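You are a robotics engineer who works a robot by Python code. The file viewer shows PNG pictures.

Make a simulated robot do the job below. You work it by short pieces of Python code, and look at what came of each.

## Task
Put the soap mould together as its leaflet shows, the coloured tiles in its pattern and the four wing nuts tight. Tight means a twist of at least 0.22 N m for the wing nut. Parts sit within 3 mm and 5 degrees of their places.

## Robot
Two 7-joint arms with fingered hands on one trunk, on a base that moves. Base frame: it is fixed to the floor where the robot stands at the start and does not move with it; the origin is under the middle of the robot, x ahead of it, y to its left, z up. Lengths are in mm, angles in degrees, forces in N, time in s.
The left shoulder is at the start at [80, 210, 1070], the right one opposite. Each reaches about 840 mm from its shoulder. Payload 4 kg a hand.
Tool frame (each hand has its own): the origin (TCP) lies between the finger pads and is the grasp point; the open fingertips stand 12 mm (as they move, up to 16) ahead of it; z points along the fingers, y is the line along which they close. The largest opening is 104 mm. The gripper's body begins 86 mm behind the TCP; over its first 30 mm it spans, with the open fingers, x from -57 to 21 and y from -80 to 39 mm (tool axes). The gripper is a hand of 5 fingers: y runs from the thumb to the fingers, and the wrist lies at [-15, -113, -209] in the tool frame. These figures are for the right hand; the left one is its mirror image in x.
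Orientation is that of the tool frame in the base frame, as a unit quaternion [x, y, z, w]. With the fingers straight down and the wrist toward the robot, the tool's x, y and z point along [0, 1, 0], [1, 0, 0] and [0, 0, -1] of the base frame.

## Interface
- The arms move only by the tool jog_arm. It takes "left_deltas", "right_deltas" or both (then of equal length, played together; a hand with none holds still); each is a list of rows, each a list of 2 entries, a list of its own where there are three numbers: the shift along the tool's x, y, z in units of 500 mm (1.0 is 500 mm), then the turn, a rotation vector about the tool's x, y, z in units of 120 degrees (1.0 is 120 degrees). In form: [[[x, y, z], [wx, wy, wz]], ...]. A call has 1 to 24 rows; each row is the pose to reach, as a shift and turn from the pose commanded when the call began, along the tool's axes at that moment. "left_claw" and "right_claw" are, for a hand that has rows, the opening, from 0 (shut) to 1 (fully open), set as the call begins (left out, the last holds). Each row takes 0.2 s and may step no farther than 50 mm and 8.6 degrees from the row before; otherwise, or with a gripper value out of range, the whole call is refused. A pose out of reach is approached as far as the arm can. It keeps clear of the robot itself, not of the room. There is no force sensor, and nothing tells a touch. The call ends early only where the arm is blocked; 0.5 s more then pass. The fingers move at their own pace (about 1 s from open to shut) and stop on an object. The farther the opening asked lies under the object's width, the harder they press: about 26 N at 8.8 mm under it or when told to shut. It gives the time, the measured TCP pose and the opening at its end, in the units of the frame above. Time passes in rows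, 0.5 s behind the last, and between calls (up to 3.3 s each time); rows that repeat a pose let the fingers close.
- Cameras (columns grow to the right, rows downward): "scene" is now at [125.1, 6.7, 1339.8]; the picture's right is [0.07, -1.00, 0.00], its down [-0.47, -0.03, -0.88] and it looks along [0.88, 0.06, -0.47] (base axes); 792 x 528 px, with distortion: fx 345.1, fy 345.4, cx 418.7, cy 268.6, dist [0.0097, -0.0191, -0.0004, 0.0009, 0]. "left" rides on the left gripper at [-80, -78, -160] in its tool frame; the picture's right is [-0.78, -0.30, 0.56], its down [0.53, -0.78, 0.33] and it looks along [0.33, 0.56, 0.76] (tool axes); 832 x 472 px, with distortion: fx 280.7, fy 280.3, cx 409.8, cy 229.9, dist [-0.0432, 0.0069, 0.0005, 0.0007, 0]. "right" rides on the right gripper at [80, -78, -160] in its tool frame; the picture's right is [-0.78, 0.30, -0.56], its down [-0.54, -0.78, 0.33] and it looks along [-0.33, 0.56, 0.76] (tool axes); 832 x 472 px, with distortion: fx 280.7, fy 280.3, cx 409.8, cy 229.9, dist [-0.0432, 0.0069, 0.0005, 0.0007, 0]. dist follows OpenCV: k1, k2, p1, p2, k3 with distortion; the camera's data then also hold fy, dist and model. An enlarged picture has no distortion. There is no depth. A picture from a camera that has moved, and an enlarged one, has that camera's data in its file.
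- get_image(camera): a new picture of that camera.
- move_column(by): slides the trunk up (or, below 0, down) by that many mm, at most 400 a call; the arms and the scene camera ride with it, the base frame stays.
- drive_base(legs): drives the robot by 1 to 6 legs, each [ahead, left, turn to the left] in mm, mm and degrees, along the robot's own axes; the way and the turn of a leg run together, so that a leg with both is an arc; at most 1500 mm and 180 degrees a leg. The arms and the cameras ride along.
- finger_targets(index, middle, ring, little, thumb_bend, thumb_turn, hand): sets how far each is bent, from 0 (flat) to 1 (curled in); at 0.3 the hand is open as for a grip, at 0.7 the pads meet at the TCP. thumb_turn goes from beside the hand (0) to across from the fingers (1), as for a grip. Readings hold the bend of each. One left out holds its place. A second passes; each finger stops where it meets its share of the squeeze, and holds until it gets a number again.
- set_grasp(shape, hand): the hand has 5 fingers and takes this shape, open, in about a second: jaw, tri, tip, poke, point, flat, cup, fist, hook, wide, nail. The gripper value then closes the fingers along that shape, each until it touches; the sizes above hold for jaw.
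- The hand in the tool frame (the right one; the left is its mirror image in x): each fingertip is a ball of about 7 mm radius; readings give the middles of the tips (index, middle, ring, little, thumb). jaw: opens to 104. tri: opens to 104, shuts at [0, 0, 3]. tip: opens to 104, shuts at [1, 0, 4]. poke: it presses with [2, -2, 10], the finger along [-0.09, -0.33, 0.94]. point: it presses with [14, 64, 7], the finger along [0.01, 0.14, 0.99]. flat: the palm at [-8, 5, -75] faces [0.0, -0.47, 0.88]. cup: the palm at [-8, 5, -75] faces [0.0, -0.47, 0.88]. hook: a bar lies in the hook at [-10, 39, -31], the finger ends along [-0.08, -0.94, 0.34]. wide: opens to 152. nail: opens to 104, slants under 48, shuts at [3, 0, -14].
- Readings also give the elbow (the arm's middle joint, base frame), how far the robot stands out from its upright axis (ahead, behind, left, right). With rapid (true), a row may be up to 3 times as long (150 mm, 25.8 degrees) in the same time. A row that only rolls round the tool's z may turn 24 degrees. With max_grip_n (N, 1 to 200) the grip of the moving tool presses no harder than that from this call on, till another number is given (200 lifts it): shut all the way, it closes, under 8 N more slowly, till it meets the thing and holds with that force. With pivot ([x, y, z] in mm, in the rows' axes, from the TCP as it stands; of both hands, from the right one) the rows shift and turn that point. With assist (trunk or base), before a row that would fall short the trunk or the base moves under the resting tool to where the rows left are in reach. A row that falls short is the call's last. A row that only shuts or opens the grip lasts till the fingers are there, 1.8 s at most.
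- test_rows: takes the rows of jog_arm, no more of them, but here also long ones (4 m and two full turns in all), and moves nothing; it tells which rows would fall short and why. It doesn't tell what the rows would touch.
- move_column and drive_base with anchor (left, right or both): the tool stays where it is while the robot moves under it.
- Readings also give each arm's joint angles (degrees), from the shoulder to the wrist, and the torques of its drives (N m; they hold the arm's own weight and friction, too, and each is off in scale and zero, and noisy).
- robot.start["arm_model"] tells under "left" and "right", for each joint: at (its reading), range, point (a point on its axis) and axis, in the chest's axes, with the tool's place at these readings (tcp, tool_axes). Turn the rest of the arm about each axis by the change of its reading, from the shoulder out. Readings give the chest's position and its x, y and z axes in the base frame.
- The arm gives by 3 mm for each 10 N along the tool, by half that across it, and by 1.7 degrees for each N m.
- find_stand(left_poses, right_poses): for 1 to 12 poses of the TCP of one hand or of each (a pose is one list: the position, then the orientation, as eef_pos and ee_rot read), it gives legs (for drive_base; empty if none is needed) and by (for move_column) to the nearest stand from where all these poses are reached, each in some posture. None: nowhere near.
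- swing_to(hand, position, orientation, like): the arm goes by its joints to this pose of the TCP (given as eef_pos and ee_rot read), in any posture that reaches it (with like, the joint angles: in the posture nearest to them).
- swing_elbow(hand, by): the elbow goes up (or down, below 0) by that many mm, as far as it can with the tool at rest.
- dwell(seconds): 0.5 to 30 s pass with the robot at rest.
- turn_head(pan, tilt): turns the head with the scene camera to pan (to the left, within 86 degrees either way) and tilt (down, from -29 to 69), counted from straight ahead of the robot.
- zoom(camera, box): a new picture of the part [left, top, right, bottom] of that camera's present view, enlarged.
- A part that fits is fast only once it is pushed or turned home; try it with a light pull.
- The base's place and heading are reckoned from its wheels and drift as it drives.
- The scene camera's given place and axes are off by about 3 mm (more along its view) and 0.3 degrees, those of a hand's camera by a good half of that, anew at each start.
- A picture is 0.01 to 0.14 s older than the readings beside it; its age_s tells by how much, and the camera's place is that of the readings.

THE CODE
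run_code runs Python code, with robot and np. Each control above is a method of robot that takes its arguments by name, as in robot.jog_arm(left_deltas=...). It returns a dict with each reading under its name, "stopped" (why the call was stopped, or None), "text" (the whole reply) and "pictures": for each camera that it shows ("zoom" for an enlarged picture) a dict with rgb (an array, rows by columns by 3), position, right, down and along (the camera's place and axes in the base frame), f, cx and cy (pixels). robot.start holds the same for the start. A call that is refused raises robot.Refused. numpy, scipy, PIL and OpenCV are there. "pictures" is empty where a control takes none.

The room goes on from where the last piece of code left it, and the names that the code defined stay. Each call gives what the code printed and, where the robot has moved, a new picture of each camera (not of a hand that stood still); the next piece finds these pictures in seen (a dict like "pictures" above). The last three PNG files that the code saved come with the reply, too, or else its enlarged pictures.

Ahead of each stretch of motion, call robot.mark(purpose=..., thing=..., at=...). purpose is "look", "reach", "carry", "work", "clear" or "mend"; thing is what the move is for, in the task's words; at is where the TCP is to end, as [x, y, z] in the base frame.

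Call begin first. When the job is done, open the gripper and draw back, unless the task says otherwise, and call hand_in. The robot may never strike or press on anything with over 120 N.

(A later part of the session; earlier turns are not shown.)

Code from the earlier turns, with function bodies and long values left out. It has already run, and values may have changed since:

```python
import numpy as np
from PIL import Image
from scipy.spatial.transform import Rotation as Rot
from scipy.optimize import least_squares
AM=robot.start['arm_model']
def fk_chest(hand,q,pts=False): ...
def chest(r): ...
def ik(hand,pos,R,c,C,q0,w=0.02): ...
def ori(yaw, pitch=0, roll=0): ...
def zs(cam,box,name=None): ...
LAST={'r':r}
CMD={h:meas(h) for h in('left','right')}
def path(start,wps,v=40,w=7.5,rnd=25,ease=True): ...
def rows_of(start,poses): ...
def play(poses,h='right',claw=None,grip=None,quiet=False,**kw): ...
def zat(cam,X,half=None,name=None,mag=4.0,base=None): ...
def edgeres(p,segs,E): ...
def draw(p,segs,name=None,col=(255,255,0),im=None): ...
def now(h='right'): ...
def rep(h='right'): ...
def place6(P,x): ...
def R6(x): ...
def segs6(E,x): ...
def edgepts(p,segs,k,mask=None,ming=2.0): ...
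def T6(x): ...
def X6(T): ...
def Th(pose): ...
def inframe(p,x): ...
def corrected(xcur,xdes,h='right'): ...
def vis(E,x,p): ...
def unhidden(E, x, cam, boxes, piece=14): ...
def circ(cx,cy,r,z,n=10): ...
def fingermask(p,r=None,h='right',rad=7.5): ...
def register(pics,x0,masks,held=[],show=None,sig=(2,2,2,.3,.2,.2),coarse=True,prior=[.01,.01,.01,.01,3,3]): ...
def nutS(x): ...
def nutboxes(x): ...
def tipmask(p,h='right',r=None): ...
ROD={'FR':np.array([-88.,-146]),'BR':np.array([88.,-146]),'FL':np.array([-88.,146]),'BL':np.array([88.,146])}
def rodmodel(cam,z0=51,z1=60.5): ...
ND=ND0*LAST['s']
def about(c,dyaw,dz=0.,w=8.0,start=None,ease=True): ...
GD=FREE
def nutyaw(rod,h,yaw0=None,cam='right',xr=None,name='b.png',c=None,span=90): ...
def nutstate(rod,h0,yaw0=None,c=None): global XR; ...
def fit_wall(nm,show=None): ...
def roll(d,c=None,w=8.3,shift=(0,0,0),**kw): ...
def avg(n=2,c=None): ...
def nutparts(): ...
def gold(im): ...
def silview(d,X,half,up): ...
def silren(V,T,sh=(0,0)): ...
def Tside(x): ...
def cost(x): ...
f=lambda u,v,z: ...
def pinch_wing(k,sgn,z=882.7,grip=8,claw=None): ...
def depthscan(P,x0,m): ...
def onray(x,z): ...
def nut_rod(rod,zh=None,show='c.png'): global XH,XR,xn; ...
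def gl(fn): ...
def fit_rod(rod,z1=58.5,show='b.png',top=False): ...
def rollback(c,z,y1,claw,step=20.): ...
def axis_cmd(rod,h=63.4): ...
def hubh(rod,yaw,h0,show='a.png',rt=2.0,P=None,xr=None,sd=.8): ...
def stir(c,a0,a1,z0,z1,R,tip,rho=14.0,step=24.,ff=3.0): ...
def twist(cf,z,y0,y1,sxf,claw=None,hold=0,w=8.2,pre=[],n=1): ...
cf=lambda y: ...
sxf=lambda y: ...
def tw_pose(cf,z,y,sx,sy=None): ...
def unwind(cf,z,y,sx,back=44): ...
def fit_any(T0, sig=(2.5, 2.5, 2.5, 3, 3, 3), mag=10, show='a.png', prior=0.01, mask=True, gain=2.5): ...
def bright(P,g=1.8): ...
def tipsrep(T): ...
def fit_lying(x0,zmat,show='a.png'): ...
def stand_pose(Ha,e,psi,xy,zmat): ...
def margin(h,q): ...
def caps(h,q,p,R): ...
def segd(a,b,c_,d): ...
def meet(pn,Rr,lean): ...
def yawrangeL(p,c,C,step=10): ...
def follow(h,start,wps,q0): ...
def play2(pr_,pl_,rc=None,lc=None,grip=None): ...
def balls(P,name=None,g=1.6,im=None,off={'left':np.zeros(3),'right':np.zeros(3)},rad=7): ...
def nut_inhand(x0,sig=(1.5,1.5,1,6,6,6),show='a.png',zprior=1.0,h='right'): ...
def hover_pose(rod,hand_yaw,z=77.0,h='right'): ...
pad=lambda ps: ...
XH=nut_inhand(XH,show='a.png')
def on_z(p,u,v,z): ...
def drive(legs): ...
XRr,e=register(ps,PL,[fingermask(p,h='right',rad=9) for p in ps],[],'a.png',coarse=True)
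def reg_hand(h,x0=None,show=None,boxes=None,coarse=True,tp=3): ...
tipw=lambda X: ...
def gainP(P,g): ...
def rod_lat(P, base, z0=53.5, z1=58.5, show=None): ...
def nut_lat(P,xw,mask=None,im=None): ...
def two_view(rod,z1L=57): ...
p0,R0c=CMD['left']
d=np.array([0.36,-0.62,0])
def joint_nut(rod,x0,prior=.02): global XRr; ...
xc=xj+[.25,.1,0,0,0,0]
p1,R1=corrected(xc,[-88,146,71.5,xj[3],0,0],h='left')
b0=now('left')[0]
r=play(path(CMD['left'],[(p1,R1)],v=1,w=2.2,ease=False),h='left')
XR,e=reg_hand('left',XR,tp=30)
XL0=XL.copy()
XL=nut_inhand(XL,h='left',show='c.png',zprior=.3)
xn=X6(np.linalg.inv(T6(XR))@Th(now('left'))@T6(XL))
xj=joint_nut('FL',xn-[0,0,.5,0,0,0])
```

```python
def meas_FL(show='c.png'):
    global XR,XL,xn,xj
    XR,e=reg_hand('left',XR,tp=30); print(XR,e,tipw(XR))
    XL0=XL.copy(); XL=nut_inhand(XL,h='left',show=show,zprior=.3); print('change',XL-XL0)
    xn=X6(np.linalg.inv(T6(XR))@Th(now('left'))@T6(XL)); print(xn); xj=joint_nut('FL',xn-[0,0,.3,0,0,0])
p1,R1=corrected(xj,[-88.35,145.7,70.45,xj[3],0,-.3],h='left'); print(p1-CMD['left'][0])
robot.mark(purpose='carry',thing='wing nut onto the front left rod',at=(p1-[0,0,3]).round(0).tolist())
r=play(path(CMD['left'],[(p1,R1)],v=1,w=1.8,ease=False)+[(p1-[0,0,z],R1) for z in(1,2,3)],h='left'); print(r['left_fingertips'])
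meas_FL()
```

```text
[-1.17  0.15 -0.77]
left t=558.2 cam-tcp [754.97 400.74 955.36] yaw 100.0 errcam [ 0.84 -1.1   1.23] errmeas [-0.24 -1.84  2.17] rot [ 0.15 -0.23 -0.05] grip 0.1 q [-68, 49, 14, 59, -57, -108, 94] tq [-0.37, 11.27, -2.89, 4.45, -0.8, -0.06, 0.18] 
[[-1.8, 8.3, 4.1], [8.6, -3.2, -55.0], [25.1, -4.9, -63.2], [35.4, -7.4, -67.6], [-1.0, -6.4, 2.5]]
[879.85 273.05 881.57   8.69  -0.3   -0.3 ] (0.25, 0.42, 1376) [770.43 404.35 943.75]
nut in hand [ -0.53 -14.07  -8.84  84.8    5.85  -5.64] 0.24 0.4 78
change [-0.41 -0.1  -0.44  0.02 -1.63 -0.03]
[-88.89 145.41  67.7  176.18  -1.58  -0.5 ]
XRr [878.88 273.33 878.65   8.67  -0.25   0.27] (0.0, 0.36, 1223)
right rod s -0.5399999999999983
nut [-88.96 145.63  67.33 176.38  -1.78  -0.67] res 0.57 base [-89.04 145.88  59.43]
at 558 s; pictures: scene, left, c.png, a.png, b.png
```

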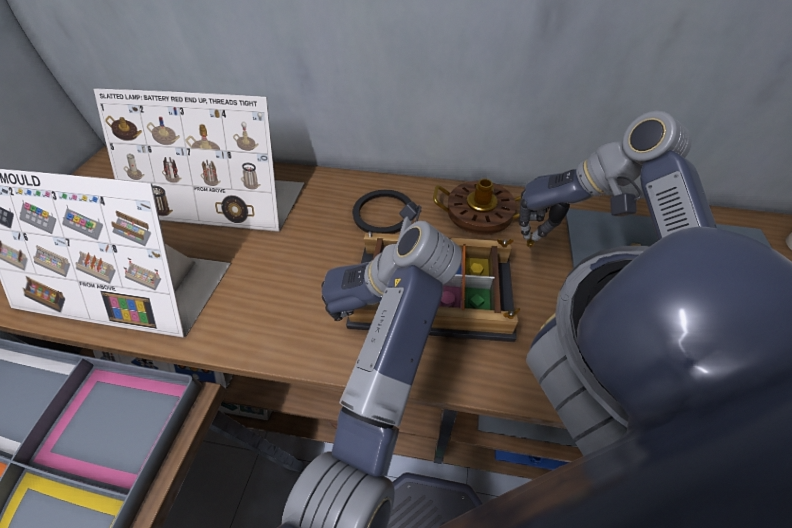

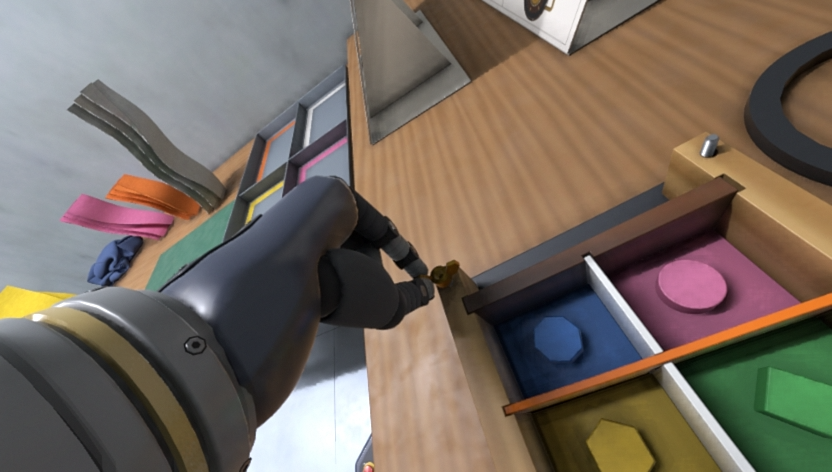

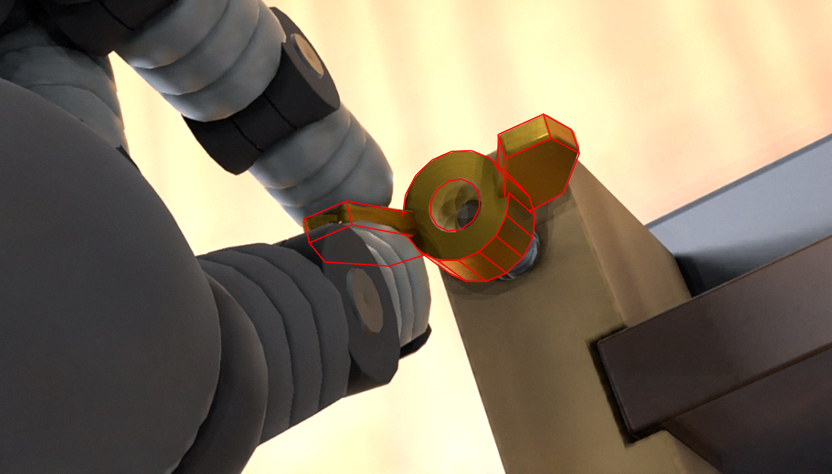

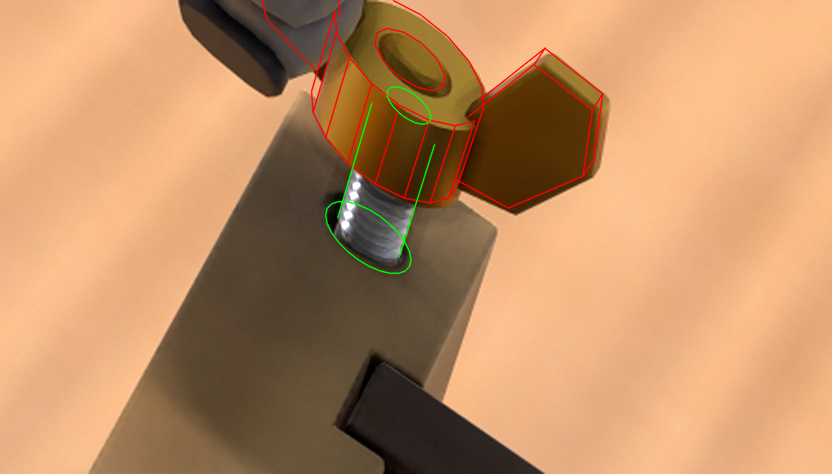

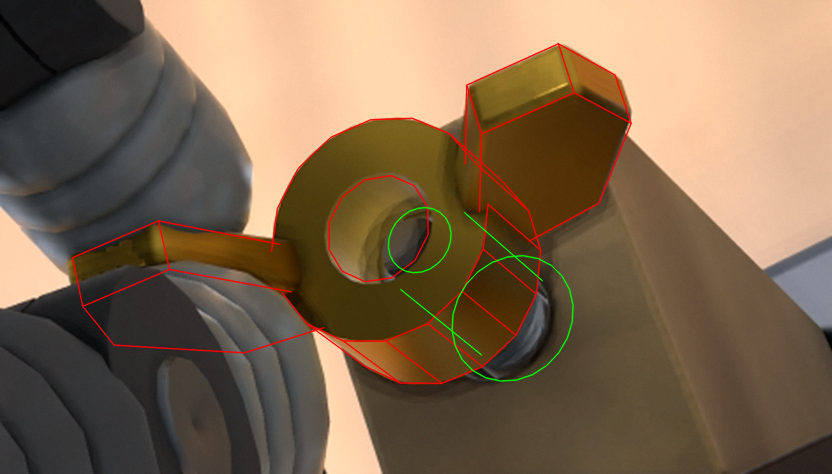

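```python
b=robot.get_image(camera='scene')['pictures']['scene']; print('leaflet foot',on_z(b,185,335,867).round(),on_z(b,228,262,867).round(),'lamp leaflet',on_z(b,280,230,867).round())
p0,R0c=CMD['left']; pc,_=now('left')
rodw=XR[:3]+R6(XR)@np.array([-88.35,145.8,62]); nutw=XR[:3]+R6(XR)@np.r_[(xn[:2]+xj[:2])/2,62]
CEN=rodw+(p0-pc); sh=np.r_[(rodw-nutw)[:2]*.8,0]; print(CEN,sh)
ps=[(p0+sh*s+[0,0,-z],R0c) for s,z in((.6,1.8),(1,3.8),(1,5.4))]; ps+=about(CEN,-160,-.45,w=8.2,start=ps[-1]); print(len(ps))
t=robot.test_rows(left_deltas=rows_of(CMD['left'],ps[:24]))['text']; print(t)
c,C=chest(LAST['r']); q=np.array(LAST['r']['left_joint angles'])
for p_,R_ in ps[3::4]+ps[-1:]:
    q,e=ik('left',p_,R_,c,C,q,w=.15); print(q.round(),round(e,1),[np.round(a_[1]).tolist() for a_ in caps('left',q,p_,R_)][:2])
```

```text
leaflet foot [652. 732. 867.] [838. 754. 867.] lamp leaflet [960. 687. 867.]
[769.29 405.19 941.12] [0.42 0.29 0.  ]
24
every row is in reach
left fingertips at the last pose, as now bent (base frame): [[784.0, 403.0, 946.0], [788.0, 427.0, 1002.0], [802.0, 438.0, 1008.0], [811.0, 446.0, 1012.0], [777.0, 416.0, 945.0]]
[ -67.   47.   13.   61.  -56. -106.   90.] 0.0 [[452.0, 290.0, 1036.0], [733.0, 264.0, 1141.0]]
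[-64.  34.  10.  82. -43. -90.  61.] 0.4 [[402.0, 319.0, 994.0], [664.0, 304.0, 1141.0]]
[-54.  27.  10.  92. -18. -77.  25.] 0.4 [[375.0, 345.0, 979.0], [626.0, 376.0, 1141.0]]
[-43.  30.  12.  88.  12. -77. -15.] 0.4 [[390.0, 369.0, 986.0], [633.0, 456.0, 1141.0]]
[-35.  41.  12.  71.  30. -89. -49.] 0.4 [[435.0, 398.0, 1016.0], [680.0, 521.0, 1141.0]]
[-32.  54.   9.  47.  37. -98. -75.] 0.5 [[481.0, 426.0, 1065.0], [745.0, 549.0, 1141.0]]
[-32.  55.   9.  47.  37. -98. -75.] 0.0 [[481.0, 426.0, 1066.0], [745.0, 549.0, 1141.0]]
at 558 s; pictures: scene
```

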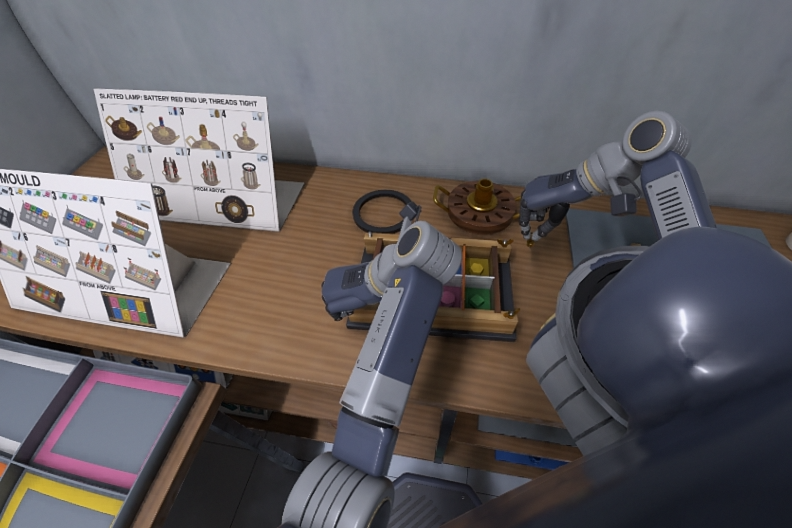

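```python
robot.mark(purpose='work',thing='front left wing nut: start it on the thread',at=ps[-1][0].round(0).tolist())
r=play(ps,h='left'); print(r['left_fingertips'])
XL0=XL.copy(); XL=nut_inhand(XL,h='left',show='c.png',zprior=.3,sig=(2,2,1,8,8,8)); print('change',XL-XL0)
Pq=gainP(zat('right',XRr[:3]+R6(XRr)@np.r_[ROD['FL'],62],mag=14),1.6); Image.fromarray(Pq['rgb']).save('a.png')
Pq=gainP(zat('scene',XRr[:3]+R6(XRr)@np.r_[ROD['FL'],62],mag=14),1.2); Image.fromarray(Pq['rgb']).save('b.png')
```

```text
left t=563.4 cam-tcp [780.94 411.17 948.71] yaw -59.8 errcam [-1.14 -1.93  0.43] errmeas [-2.38 -1.    1.72] rot [-0.04 -0.46  0.15] grip 0.1 q [-31, 53, 7, 49, 39, -98, -74] tq [-0.5, 13.93, -0.99, 4.36, 1.01, 1.07, -0.05] 
[[-2.2, 6.9, 4.7], [8.4, -3.5, -58.6], [24.8, -4.4, -64.8], [37.2, -5.9, -70.5], [-2.5, -7.2, 3.8]]
nut in hand [ -0.72 -16.11  -8.11  91.76   8.43  -5.87] 0.24 0.51 75
change [-0.18 -2.04  0.73  6.95  2.58 -0.22]
at 563 s; pictures: scene, left, c.png, a.png, b.png
```

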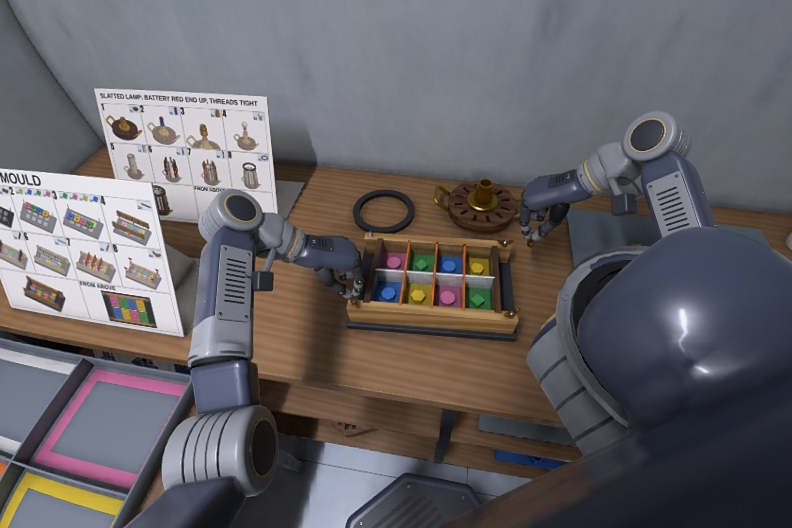

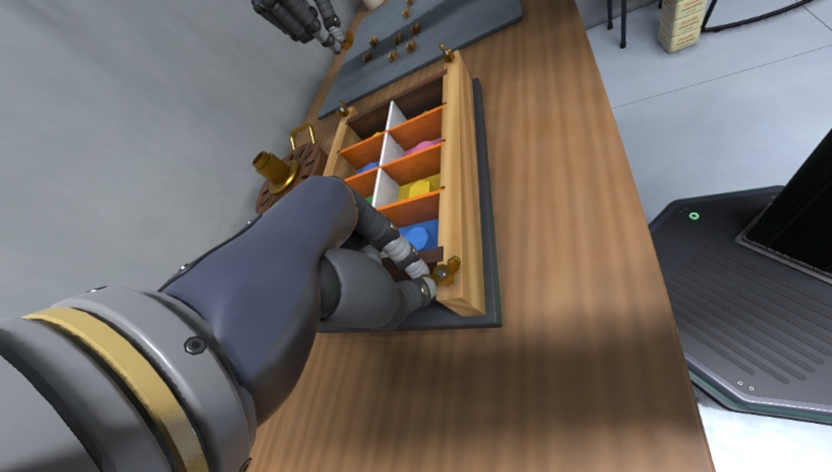

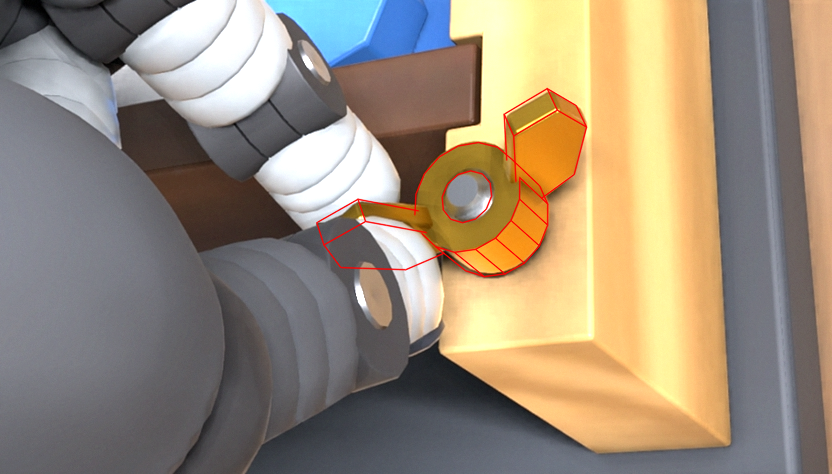

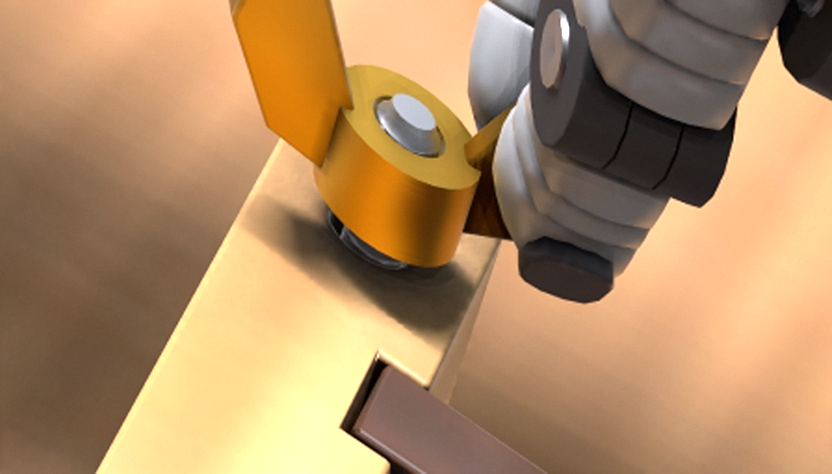

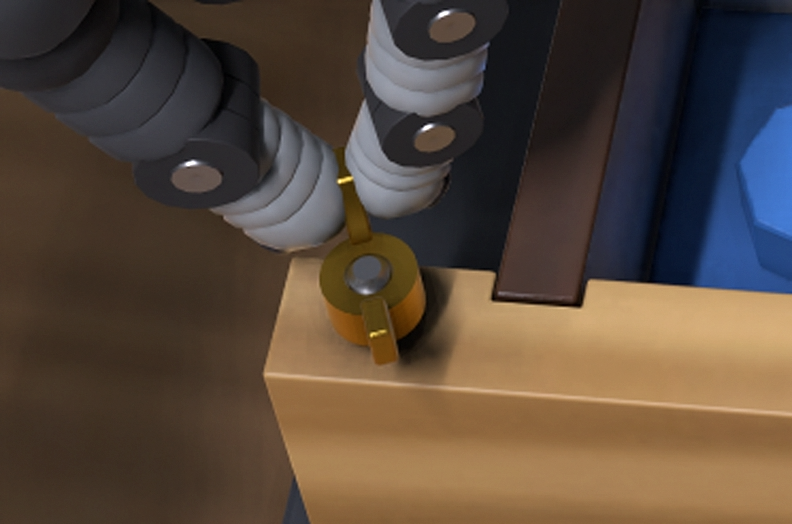

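```python
box=None
def sidepic(name):
    P=gainP(zat('right',XRr[:3]+R6(XRr)@np.r_[ROD['FL'],62],mag=20),1.2); Image.fromarray(P['rgb']).save(name); return P
P0=sidepic('a.png'); p0,R0c=CMD['left']
robot.mark(purpose='work',thing='front left wing nut: light pull to check the thread',at=(p0+[0,0,3]).round(0).tolist())
r=play([(p0+[0,0,1.5],R0c),(p0+[0,0,3],R0c)],h='left'); print(r['left_fingertips'])
P1=sidepic('b.png'); XL1=nut_inhand(XL,h='left',show='c.png',zprior=.3,sig=(2,2,2,8,8,8)); print(XL1-XL)
```

```text
left t=563.9 cam-tcp [781.48 410.31 949.09] yaw -59.9 errcam [-0.6  -2.79 -2.19] errmeas [-2.48 -0.9  -0.78] rot [-0.02 -0.51  0.03] grip 0.1 q [-31, 53, 7, 49, 39, -99, -74] tq [0.21, 15.71, -0.51, 5.81, 1.34, 1.02, 0.09] 
[[-2.2, 6.9, 4.7], [8.4, -3.5, -58.6], [24.8, -4.4, -64.8], [37.2, -5.9, -70.5], [-1.0, -6.4, 2.9]]
nut in hand [ -0.59 -15.99  -8.88  90.61   7.24  -5.68] 0.28 0.45 74
[ 0.12  0.11 -0.77 -1.14 -1.19  0.18]
at 564 s; pictures: scene, a.png, b.png, c.png
```

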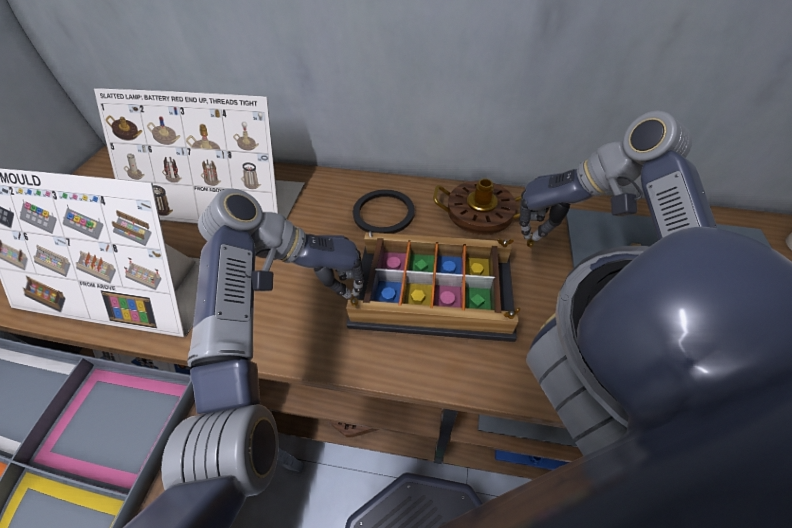

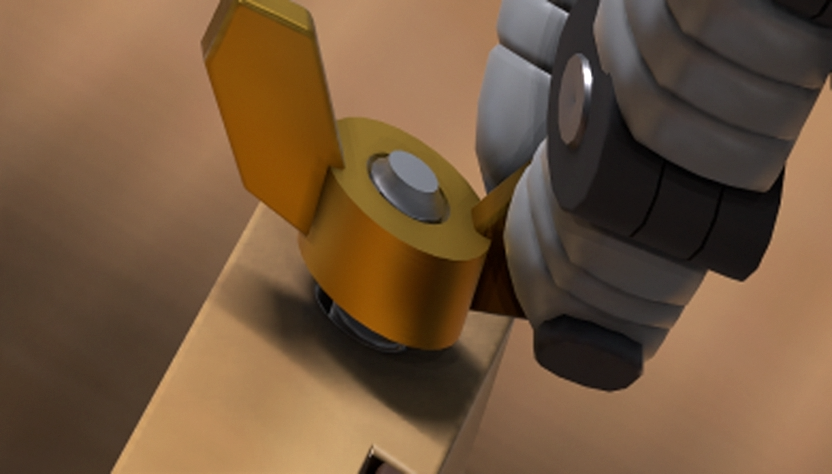

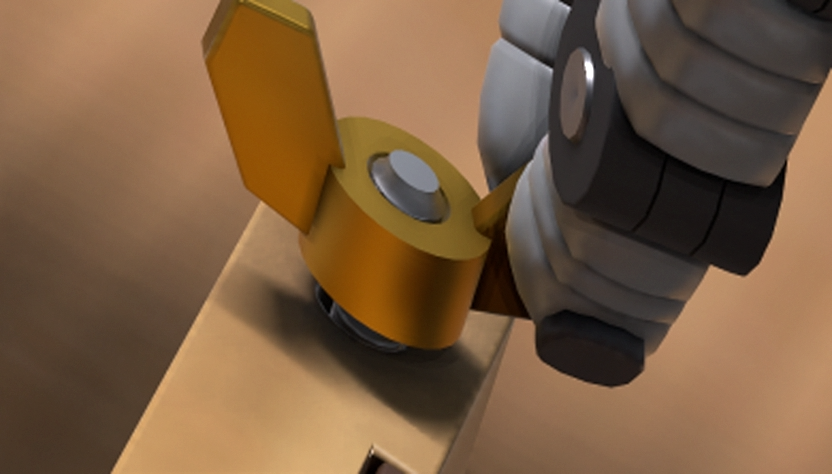

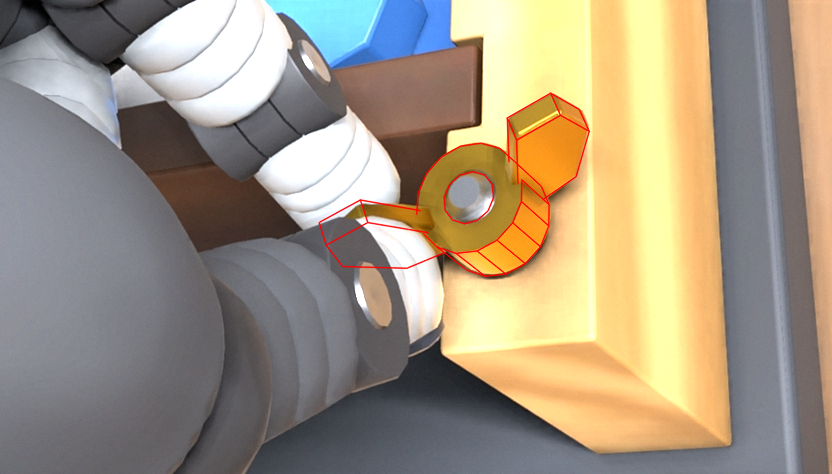

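```python
XH=nut_inhand(XH,show=None); XH=onray(XH,-6.2)
pB,RB=hover_pose('BL',122); print(pB)
l0,L0=CMD['left']; p0,R0c=CMD['right']
psL=[(l0-[0,0,2],L0),(l0-[0,0,1],L0)]+path((l0-[0,0,1],L0),[(l0+[0,0,22],L0,14),(l0+[-40,25,55],ori(-52)),(np.array([465,715,1005.]),ori(45))])
psR=[CMD['right']]*3+path(CMD['right'],[(pB+[0,-40,45],RB),(pB+[0,0,14],RB,25),(pB,RB,9)])
n=max(len(psR),len(psL)); print(len(psR),len(psL)); pad=lambda ps:ps+[ps[-1]]*(n-len(ps))
t=robot.test_rows(right_deltas=rows_of(CMD['right'],pad(psR)[:24]),left_deltas=rows_of(CMD['left'],pad(psL)[:24]))['text']; print(t[:200])
if t.startswith('every'):
    robot.mark(purpose='carry',thing='last wing nut to the back left rod (left hand lets go and draws back)',at=pB.round(0).tolist())
    r=play2(psR,psL,lc=0.25); print(r['right_fingertips'])
    q_=nut_rod('BL',-6.2); fit_rod('BL')
```

```text
nut in hand [-1.35 12.97 -5.03 94.91  7.11 -0.36] 0.25 0.37 73
[954.33 437.41 962.  ]
16 20
right hand would fall short: row 9, 10, 11, 12, 13, 14, 15, 16, 17, 18, 19, 20 (row 9: joint 1, 2 at its end (1 is at the shoulder); short by 11.0 mm and 1.0 degrees; another posture of the arm reache
at 564 s; pictures: scene, 2763_zoom.png
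```

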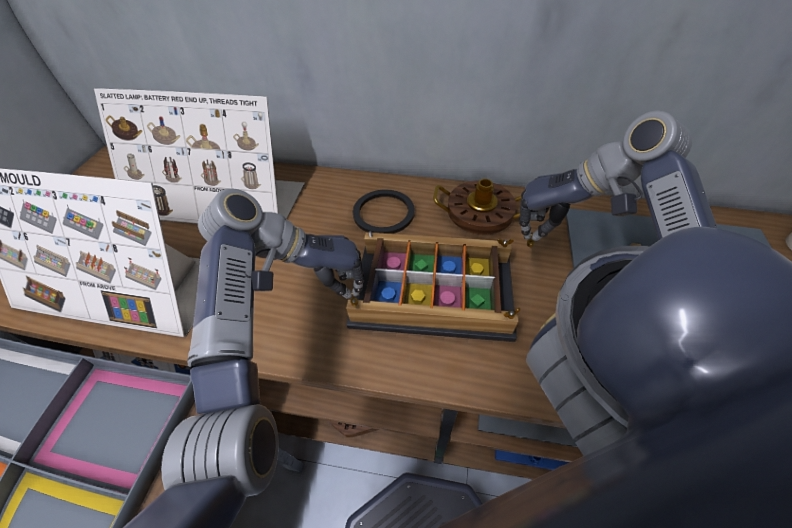

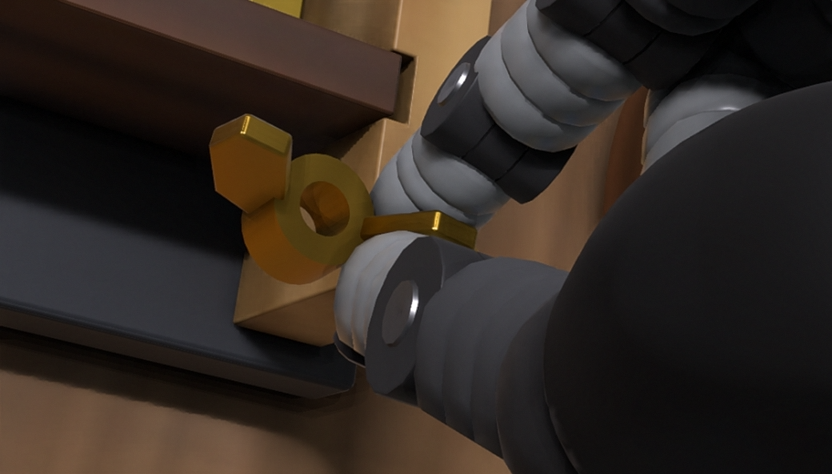

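```python
print(t[:700])
c,C=chest(LAST['r']); q0=np.array(LAST['r']['right_joint angles']); print(q0)
def simswing(q0,q1,h='right'):
    out=[]
    for s in np.linspace(0,1,9):
        q=q0+(q1-q0)*s; p,R=fk_chest(h,q); p=C@p+c; R=C@R; cp=caps(h,q,p,R)
        out.append(np.r_[p,np.degrees(np.arccos(-R[2,2])),cp[0][1],cp[3][0][2]].round())
    return np.array(out)
for z in(1030,):
  for seed in([20,55,-20,50,60,-100,-60],[50,55,-50,50,80,-100,-60],[0,55,0,50,40,-100,-60]):
    pE=np.r_[pB[:2]+[-10,-30],z]; q1,e=ik('right',pE,RB,c,C,np.array(seed,float),w=.1); print(q1.round(),round(e,2),margin('right',q1).round()); print(simswing(q0,q1))
```

```text
right hand would fall short: row 9, 10, 11, 12, 13, 14, 15, 16, 17, 18, 19, 20 (row 9: joint 1, 2 at its end (1 is at the shoulder); short by 11.0 mm and 1.0 degrees; another posture of the arm reaches the last pose; with assist the robot looks for a place from which the rows are in reach)
left fingertips at the last pose, as now bent (base frame): [[469.0, 716.0, 1001.0], [455.0, 716.0, 1063.0], [442.0, 727.0, 1070.0], [432.0, 734.0, 1075.0], [460.0, 707.0, 1002.0]]
right fingertips at the last pose, as now bent (base frame): [[945.0, 445.0, 959.0], [963.0, 436.0, 1019.0], [978.0, 443.0, 1026.0], [990.0, 447.0, 1031.0], [952.0, 434.0, 958.0]]
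[-76.2 -58.5 117.1  91.4  88.5 -94.  -55. ]
[  32.   59.  -17.   58.   62. -107.  -72.] 0.04 8.0
code334:8: RuntimeWarning: invalid value encountered in arccos
  out.append(np.r_[p,np.degrees(np.arccos(-R[2,2])),cp[0][1],cp[3][0][2]].round())
[[ 946.   99. 1011.   nan  705. -131. 1089. 1170.]
 [ 853.   92.  886.   20.  632. -113. 1034. 1063.]
 [ 754.  149.  817.   38.  576.  -65.  993.  984.]
 [ 688.  247.  804.   50.  548.    3.  965.  945.]
 [ 670.  350.  836.   55.  556.   78.  954.  947.]
 [ 696.  428.  889.   53.  597.  141.  959.  985.]
 [ 757.  468.  945.   43.  664.  179.  983. 1045.]
 [ 843.  463.  991.   27.  741.  183. 1024. 1112.]
 [ 944.  407. 1030.    7.  811.  151. 1081. 1179.]]
[ 44.  65. -44.  58.  85. -96. -68.] 0.02 19.0
[[ 946.   99. 1011.   nan  705. -131. 1089. 1170.]
 [ 840.  106.  881.   23.  627. -113. 1033. 1056.]
 [ 734.  186.  822.   43.  568.  -60.  990.  977.]
 [ 672.  302.  832.   57.  545.   14.  963.  948.]
 [ 661.  409.  888.   63.  563.   89.  953.  968.]
 [ 692.  479.  956.   59.  619.  147.  963. 1019.]
 [ 750.  506. 1007.   48.  697.  171.  993. 1082.]
 [ 836.  486. 1028.   29.  779.  152. 1044. 1138.]
 [ 944.  407. 1030.    7.  839.   96. 1112. 1179.]]
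[  22.   58.    4.   58.   45. -114.  -77.] 0.07 1.0
[[ 946.   99. 1011.   nan  705. -131. 1089. 1170.]
 [ 863.   84.  890.   18.  637. -112. 1034. 1068.]
 [ 770.  129.  814.   34.  582.  -65.  992.  988.]
 [ 703.  215.  790.   45.  553.    3.  965.  944.]
 [ 679.  312.  807.   50.  554.   77.  954.  938.]
 [ 701.  394.  852.   48.  587.  144.  959.  967.]
 [ 760.  442.  908.   39.  646.  192.  982. 1023.]
 [ 845.  448.  967.   25.  718.  210. 1022. 1097.]
 [ 944.  407. 1030.    7.  790.  196. 1076. 1179.]]
at 564 s; pictures: none, as the robot has not moved
```

```python
res={}
for vx,vy,vz,vyaw in((800,200,1000,85),(780,230,995,85),(760,220,995,85),(790,260,995,70),(750,200,990,100),(740,250,995,100),(820,220,985,60),(780,180,985,85)):
    via=np.array([vx,vy,vz],float)
    ps=path(CMD['right'],[(via,ori(vyaw)),(pB+[-40,-30,40],RB),(pB,RB)]); k=max(1,int(np.ceil(len(ps)/24))); 
    t=robot.test_rows(right_deltas=rows_of(CMD['right'],ps[:24]))['text']; print((vx,vy,vz,vyaw),len(ps),t.split('\n')[0][:220])
```

```text
(800, 200, 1000, 85) 14 right hand would fall short: row 10, 11, 12, 13, 14 (row 10: joint 1, 2 at its end (1 is at the shoulder); short by 14.0 mm and 2.0 degrees; another posture of the arm reaches the last pose; with assist the robot looks f
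(780, 230, 995, 85) 14 right hand would fall short: row 10, 11, 12, 13, 14 (row 10: joint 1, 2 at its end (1 is at the shoulder); short by 10.0 mm and 1.0 degrees; another posture of the arm reaches the last pose; with assist the robot looks f
(760, 220, 995, 85) 15 right hand would fall short: row 11, 12, 13, 14, 15 (row 11: joint 1, 2 at its end (1 is at the shoulder); short by 14.0 mm and 2.0 degrees; another posture of the arm reaches the last pose; with assist the robot looks f
(790, 260, 995, 70) 16 right hand would fall short: row 12, 13, 14, 15, 16 (row 12: joint 1, 2 at its end (1 is at the shoulder); short by 24.0 mm and 6.0 degrees; another posture of the arm reaches the last pose; with assist the robot looks f
(750, 200, 990, 100) 15 right hand would fall short: row 11, 12, 13, 14, 15 (row 11: joint 1, 2 at its end (1 is at the shoulder); short by 16.0 mm and 1.0 degrees; another posture of the arm reaches the last pose; with assist the robot looks f
(740, 250, 995, 100) 16 right hand would fall short: row 12, 13, 14, 15, 16 (row 12: joint 1, 2 at its end (1 is at the shoulder); short by 29.0 mm and 3.0 degrees; another posture of the arm reaches the last pose; with assist the robot looks f
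(820, 220, 985, 60) 16 right hand would fall short: row 12, 13, 14, 15, 16 (row 12: joint 1, 2 at its end (1 is at the shoulder); short by 22.0 mm and 6.0 degrees; another posture of the arm reaches the last pose; with assist the robot looks f
(780, 180, 985, 85) 15 right hand would fall short: row 11, 12, 13, 14, 15 (row 11: joint 1, 2 at its end (1 is at the shoulder); short by 15.0 mm and 2.0 degrees; another posture of the arm reaches the last pose; with assist the robot looks f
at 564 s; pictures: scene
```

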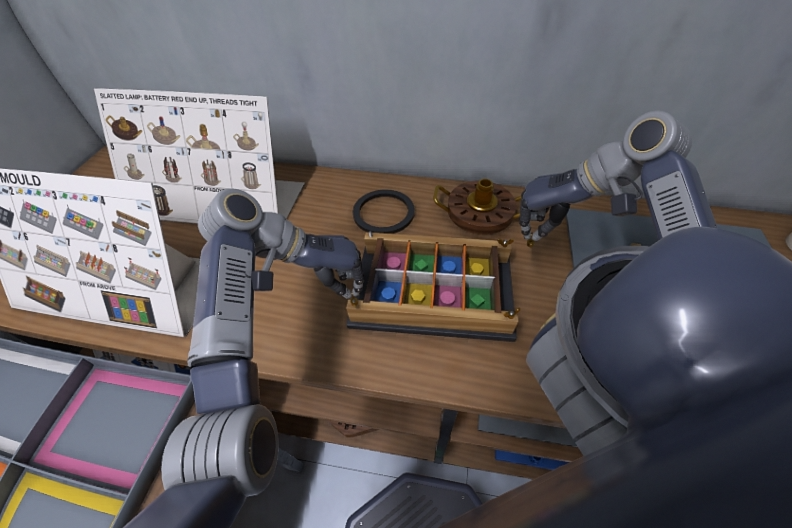

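```python
print(np.array(AM['right']['point']).round(),np.array(AM['right']['axis']).round(2),AM['right']['at'],AM['right']['range'])
print([np.round(q).astype(int).tolist() for q,t_ in GD][::3])
def manifold(p,R,q0,sgn,n=70):
    q,e=ik('right',p,R,c,C,q0,w=.05); out=[q]; prev=None
    def F(q): pp_,RR=fk_chest('right',q); return np.r_[pp_,Rot.from_matrix(RR@(C.T@R).T).as_rotvec()*300]
    for i in range(n):
        J=np.array([(F(q+np.eye(7)[k]*.01)-F(q))/.01 for k in range(7)]).T; v=np.linalg.svd(J)[2][-1]
        if prev is None:
            ez=lambda q:fk_chest('right',q,True)[2][3][2]; v=v*np.sign(ez(q+v)-ez(q))*sgn
        else: v=v*np.sign(v@prev)
        prev=v; q,e=ik('right',p,R,c,C,q+v*5,w=.05); out.append(q)
        if margin('right',q)<1.5 or e>1: break
    return np.array(out)
for via,yw in(([780,230,1000],85),([760,260,1000],85),([800,250,1000],100),([750,200,1000],85)):
    qs,m,E,n=follow('right',CMD['right'],[(np.array(via,float),ori(yw))],q0); Mf=manifold(np.array(via,float),ori(yw),qs,-1)
    print(via,yw); print(np.c_[Mf,[ (C@fk_chest('right',q,True)[2][3]+c) for q in Mf]][::max(1,len(Mf)//6)].round().astype(int),Mf[-1].round())
```

```text
[[  77. -210.   70.]
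 [  77. -210.    0.]
 [ 154. -246.   29.]
 [ 335. -342.   80.]
 [ 356. -291.  161.]
 [ 433. -207.  330.]
 [ 476. -207.  274.]] [[ 0.    0.   -1.  ]
 [-0.42 -0.91 -0.  ]
 [ 0.86 -0.4   0.32]
 [-0.51 -0.66  0.56]
 [ 0.38  0.41  0.83]
 [ 0.36 -0.89  0.27]
 [ 0.61  0.   -0.8 ]] [24.74, 108.37, -36.04, 64.66, 56.31, -115.47, 26.97] [[-107.0, 107.0], [-66.0, 124.0], [-147.0, 147.0], [2.0, 147.0], [-164.0, 164.0], [-115.0, 115.0], [-172.0, 172.0]]
[[85, 62, -16, 36, 25, -61, -18], [44, 6, 31, 87, 15, -59, -30], [38, 63, -56, 99, 38, -95, 35], [16, 19, 7, 80, 42, -106, -94], [-90, 24, 118, 109, 4, -69, -44], [16, 71, 95, 78, -99, -53, 48]]
[780, 230, 1000] 85
[[ -74  -43  100  130   70  -91  -23  667  -95 1031]
 [ -76  -37  104  130   67  -96  -25  659  -71 1011]
 [ -78  -32  109  130   64 -101  -27  652  -47  994]
 [ -82  -27  115  130   62 -106  -30  646  -24  982]
 [ -87  -23  121  130   59 -109  -32  641   -4  974]
 [ -92  -20  128  130   57 -112  -34  637   14  968]] [ -95.  -19.  131.  130.   55. -114.  -35.]
[760, 260, 1000] 85
[[ -81  -42   98  132   64  -89  -15  685  -80 1027]
 [ -82  -36  102  132   61  -95  -18  673  -57 1007]
 [ -85  -30  107  132   59 -100  -21  662  -34  991]
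 [ -88  -25  112  132   56 -104  -23  652  -11  979]
 [ -93  -21  118  132   53 -108  -26  643    9  971]
 [ -98  -18  125  132   51 -110  -28  636   26  965]
 [-104  -16  132  132   49 -112  -30  631   39  962]] [-106.  -16.  134.  132.   48. -113.  -31.]
[800, 250, 1000] 100
[[ -86  -49  105  119   80  -90  -35  718  -88 1053]
 [ -88  -44  110  119   76  -95  -36  710  -67 1032]
 [ -91  -39  115  119   73 -100  -37  702  -46 1015]
 [ -95  -35  121  119   70 -105  -39  695  -25 1001]
 [ -99  -31  127  119   67 -109  -40  689   -5  990]
 [-104  -28  134  119   64 -112  -42  684   13  983]] [-106.  -27.  136.  119.   63. -113.  -43.]
[750, 200, 1000] 85
[[ -59  -40   94  136   73  -94  -28  615 -103 1022]
 [ -59  -37   96  136   71  -97  -29  612  -90 1012]
 [ -60  -34   98  136   70 -100  -30  610  -77 1002]
 [ -61  -31  100  136   68 -103  -31  607  -63  993]
 [ -62  -28  102  136   67 -106  -32  605  -49  986]
 [ -64  -25  104  136   66 -108  -33  604  -36  980]
 [ -65  -23  107  136   64 -111  -35  602  -23  974]
 [ -67  -20  110  136   63 -113  -36  601  -11  970]
 [ -69  -19  112  136   62 -114  -36  601   -5  968]] [ -69.  -19.  112.  136.   62. -114.  -36.]
at 564 s; pictures: none, as the robot has not moved
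```

```python
def swingcost(q0,q1):
    P=[];low=[];til=[]
    for s in np.linspace(0,1,11):
        q=q0+(q1-q0)*s; p,R=fk_chest('right',q); p=C@p+c; R=C@R; P.append(p); til.append(np.degrees(np.arccos(np.clip(-R[2,2],-1,1))))
    P=np.array(P); d=P[-1]-P[0]; t=np.clip((P-P[0])@d/(d@d),0,1); dev=np.linalg.norm(P-P[0]-t[:,None]*d,axis=1).max()
    return min(P[0,2],P[-1,2])-P[:,2].min(),dev,max(til),P[:,2].min(),np.linalg.norm(np.diff(P,axis=0),axis=1).sum()
out=[]
for via,yw in(([780,200,1020],85),([760,230,1020],70),([800,200,1020],60),([820,200,1020],45),([830,150,1020],30),([750,200,1030],85),([800,200,1040],45)):
    via=np.array(via,float); qs,m,E,n=follow('right',CMD['right'],[(via,ori(yw))],q0)
    if E>2: continue
    for end,ye in(([820,330,1000],70),([850,360,1000],70),([850,360,1000],50),([800,300,1000],85),([880,380,1000],60),([900,400,1000],90),([820,330,1000],40)):
        end=np.array(end,float)
        for seed in([20,30,0,120,30,-100,0],[-10,30,40,120,20,-100,0],[50,30,-40,120,50,-100,0]):
            q1,e=ik('right',end,ori(ye),c,C,np.array(seed,float),w=.1)
            if e>1 or q1[1]<5: continue
            k=swingcost(qs,q1); out.append((k[0],via,yw,qs.round(),end,ye,q1.round(),np.round(k)))
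out.sort(key=lambda o:o[0])
for o in out[:14]: print(*o[1:])
```

```text
[ 750.  200. 1030.] 85 [-67. -46. 105. 137.  80. -96. -21.] [ 800.  300. 1000.] 85 [  62.   25.  -43.  122.   48. -106.  -26.] [ 32. 130.  33. 968. 372.]
[ 750.  200. 1030.] 85 [-67. -46. 105. 137.  80. -96. -21.] [ 820.  330. 1000.] 70 [  57.   26.  -45.  121.   36. -100.  -10.] [ 37. 134.  34. 963. 392.]
[ 750.  200. 1030.] 85 [-67. -46. 105. 137.  80. -96. -21.] [ 850.  360. 1000.] 70 [ 52.  33. -45. 112.  38. -96.  -8.] [ 37. 143.  37. 963. 432.]
[ 750.  200. 1030.] 85 [-67. -46. 105. 137.  80. -96. -21.] [ 900.  400. 1000.] 90 [ 46.  46. -40.  89.  54. -91. -30.] [ 38. 169.  44. 962. 513.]
[ 760.  230. 1020.] 70 [-73. -41. 100. 140.  61. -94.  -3.] [ 800.  300. 1000.] 85 [  62.   25.  -43.  122.   48. -106.  -26.] [ 40. 128.  31. 961. 362.]
[ 750.  200. 1030.] 85 [-67. -46. 105. 137.  80. -96. -21.] [ 880.  380. 1000.] 60 [ 48.  37. -44. 107.  32. -93.   2.] [ 43. 152.  39. 957. 465.]
[ 760.  230. 1020.] 70 [-73. -41. 100. 140.  61. -94.  -3.] [ 820.  330. 1000.] 70 [  57.   26.  -45.  121.   36. -100.  -10.] [ 43. 132.  32. 957. 379.]
[ 760.  230. 1020.] 70 [-73. -41. 100. 140.  61. -94.  -3.] [ 850.  360. 1000.] 70 [ 52.  33. -45. 112.  38. -96.  -8.] [ 44. 143.  35. 956. 423.]
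[ 750.  200. 1030.] 85 [-67. -46. 105. 137.  80. -96. -21.] [ 800.  300. 1000.] 85 [  35.   19.  -11.  122.   39. -114.  -35.] [ 46. 115.  25. 954. 310.]
[ 750.  200. 1030.] 85 [-67. -46. 105. 137.  80. -96. -21.] [ 850.  360. 1000.] 50 [ 48.  31. -47. 116.  21. -98.  12.] [ 46. 146.  36. 954. 428.]
[ 800.  200. 1040.] 45 [ -76.  -44.  108.  142.   53. -100.   18.] [ 800.  300. 1000.] 85 [  62.   25.  -43.  122.   48. -106.  -26.] [ 48. 138.  34. 952. 409.]
[ 760.  230. 1020.] 70 [-73. -41. 100. 140.  61. -94.  -3.] [ 900.  400. 1000.] 90 [ 46.  46. -40.  89.  54. -91. -30.] [ 49. 175.  40. 951. 516.]
[ 760.  230. 1020.] 70 [-73. -41. 100. 140.  61. -94.  -3.] [ 880.  380. 1000.] 60 [ 48.  37. -44. 107.  32. -93.   2.] [ 49. 151.  37. 951. 455.]
[ 800.  200. 1020.] 60 [-68. -41. 104. 137.  60. -94.  -3.] [ 800.  300. 1000.] 85 [  62.   25.  -43.  122.   48. -106.  -26.] [ 50. 124.  31. 951. 377.]
at 564 s; pictures: none, as the robot has not moved
```

```python
via=np.array([748,205,1032.])
psR=[CMD['right']]*5+path(CMD['right'],[(via,ori(85))],v=28)
n=max(len(psR),len(psL)); print(len(psR),len(psL)); pad=lambda ps:ps+[ps[-1]]*(n-len(ps))
t=robot.test_rows(right_deltas=rows_of(CMD['right'],pad(psR)[:24]),left_deltas=rows_of(CMD['left'],pad(psL)[:24]))['text']; print(t[:300])
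if t.startswith('every'):
    robot.mark(purpose='clear',thing='front left wing nut (left hand); the right hand carries the last nut on toward the back left rod',at=[465,715,1005])
    r=play2(psR,psL,lc=0.25); print(r['right_fingertips'])
    c,C=chest(r); q0=np.array(r['right_joint angles'])
    for end,ye in(([900,400,1005],95),([920,410,1005],105),([940,425,1000],115)):
        for seed in([50,45,-45,85,60,-90,-40],[35,45,-25,85,60,-100,-50]):
            q1,e=ik('right',np.array(end,float),ori(ye),c,C,np.array(seed,float),w=.1); print(end,q1.round(),round(e,1),np.round(swingcost(q0,q1)))
```

```text
15 20
every row is in reach
left fingertips at the last pose, as now bent (base frame): [[469.0, 716.0, 1001.0], [455.0, 716.0, 1063.0], [442.0, 727.0, 1070.0], [432.0, 734.0, 1075.0], [460.0, 707.0, 1002.0]]
right fingertips at the last pose, as now bent (base frame): [[744.0, 214.0, 1028.0], [753.0, 203
right t=569.1 cam-tcp [ 745.6   206.64 1032.41] yaw 85.3 errcam [-2.4   1.64  0.41] errmeas [-3.5  2.6  0.6] rot [-0.03  0.1   0.33] grip 0.0 q [-68, -46, 106, 139, 80, -96, -19] tq [-0.24, -4.84, 2.4, 1.88, 0.14, 0.67, 0.03] 
left t=569.1 cam-tcp [ 466.31  713.51 1006.47] yaw 44.9 errcam [ 1.31 -1.49  1.47] errmeas [-0.2 -3.   1.4] rot [-0.11 -0.21 -0.12] grip 25.6 q [-5, 30, 28, 111, 3, -105, -27] tq [-0.04, 7.23, -2.45, 2.93, 0.42, 0.74, 0.16] 
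[[0.2, 7.6, 3.7], [-9.2, -2.4, -58.1], [-24.7, -4.2, -65.1], [-37.4, -5.6, -71.1], [0.5, -5.8, 2.7]]
[900, 400, 1005] [ 48.  49. -43.  87.  60. -91. -34.] 0.0 [ 34. 177.  46. 971. 528.]
[900, 400, 1005] [ 37.  44. -26.  87.  50. -99. -39.] 0.0 [ 51. 155.  40. 954. 479.]
[920, 410, 1005] [ 44.  54. -42.  76.  66. -92. -46.] 0.1 [ 37. 194.  48. 968. 568.]
[920, 410, 1005] [ 36.  50. -26.  76.  55. -99. -50.] 0.0 [ 54. 172.  43. 951. 522.]
[940, 425, 1000] [ 39.  60. -41.  62.  71. -93. -60.] 0.2 [ 40. 216.  50. 960. 616.]
[940, 425, 1000] [ 33.  56. -27.  62.  60. -99. -63.] 0.1 [ 56. 194.  45. 944. 575.]
at 569 s; pictures: scene, right, left
```

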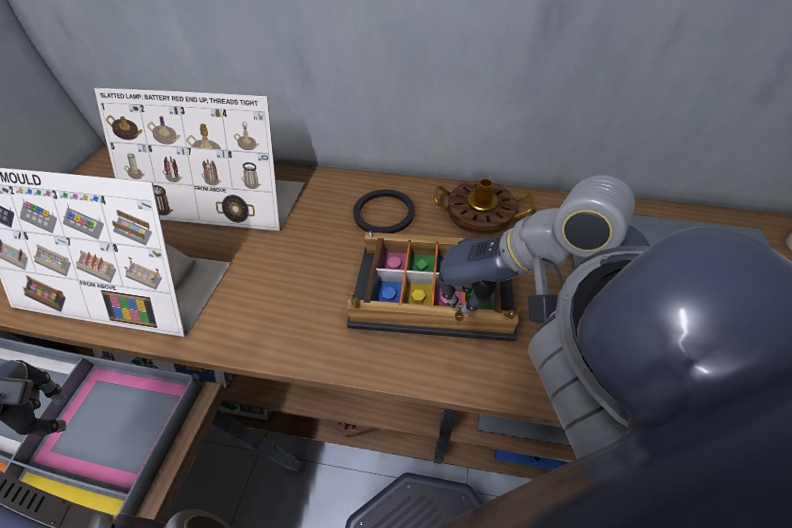

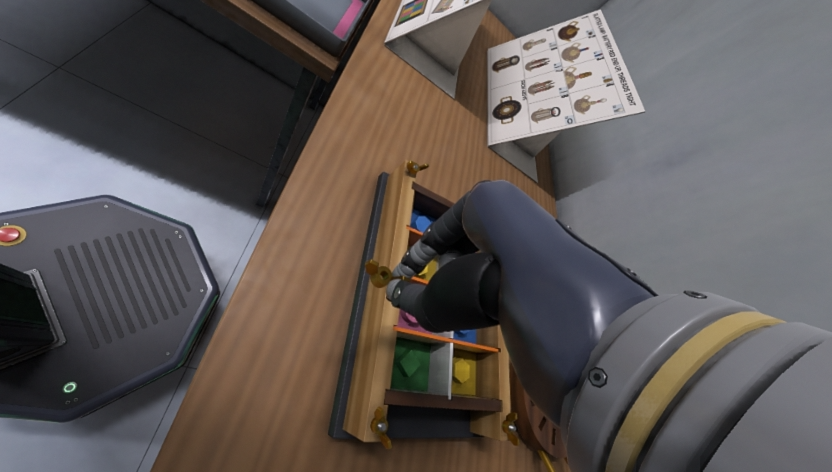

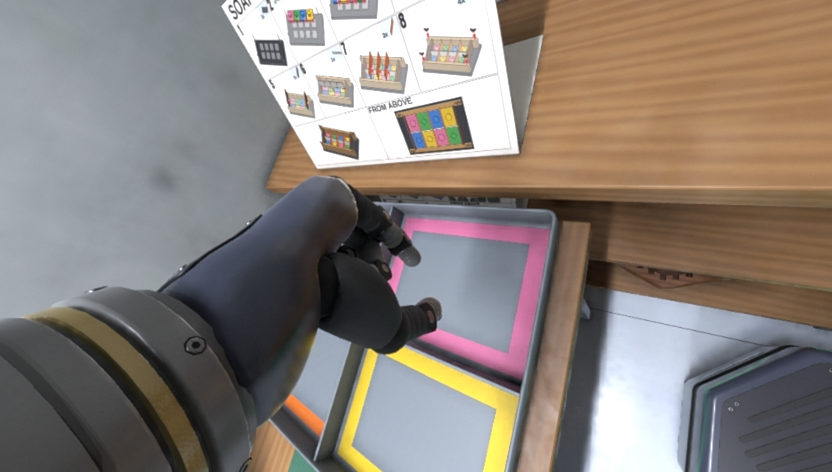

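```python
end=np.array([860,365,1008.]); Re=ori(90)
q1,e=ik('right',end,Re,c,C,np.array([56,38,-47,105,55,-94,-25.]),w=.1); print(q1.round(),e,np.round(swingcost(q0,q1))); print(simswing(q0,q1))
k=swingcost(q0,q1)
if k[0]<42 and k[1]<180:
    robot.mark(purpose='carry',thing='last wing nut to the back left rod',at=end.tolist())
    try:
        r=robot.swing_to(hand='right',position=end.tolist(),orientation=Rot.from_matrix(Re).as_quat().tolist(),like=q1.tolist()); LAST['r']=r; CMD['right']=(end,Re); rep('right'); print(r['right_fingertips'])
        XH=nut_inhand(XH,show='a.png')
    except robot.Refused as ex: print('refused',ex)
```

```text
[ 55.  42. -46. 102.  56. -95. -25.] 0.021419616300829895 [ 31. 158.  43. 977. 471.]
[[ 743.  205. 1033.   nan  654. -113. 1041. 1193.]
 [ 707.  219.  992.   17.  591.  -89. 1008. 1165.]
 [ 676.  260.  977.   30.  548.  -43.  982. 1145.]
 [ 663.  315.  985.   39.  534.   14.  964. 1138.]
 [ 672.  368. 1009.   43.  550.   68.  954. 1147.]
 [ 698.  406. 1034.   40.  592.  106.  954. 1164.]
 [ 738.  423. 1047.   31.  651.  119.  965. 1181.]
 [ 793.  414. 1038.   18.  713.  101.  987. 1185.]
 [ 860.  365. 1008.   nan  763.   53. 1021. 1168.]]
refused it found no way there; nothing moved
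at 569 s; pictures: scene
```

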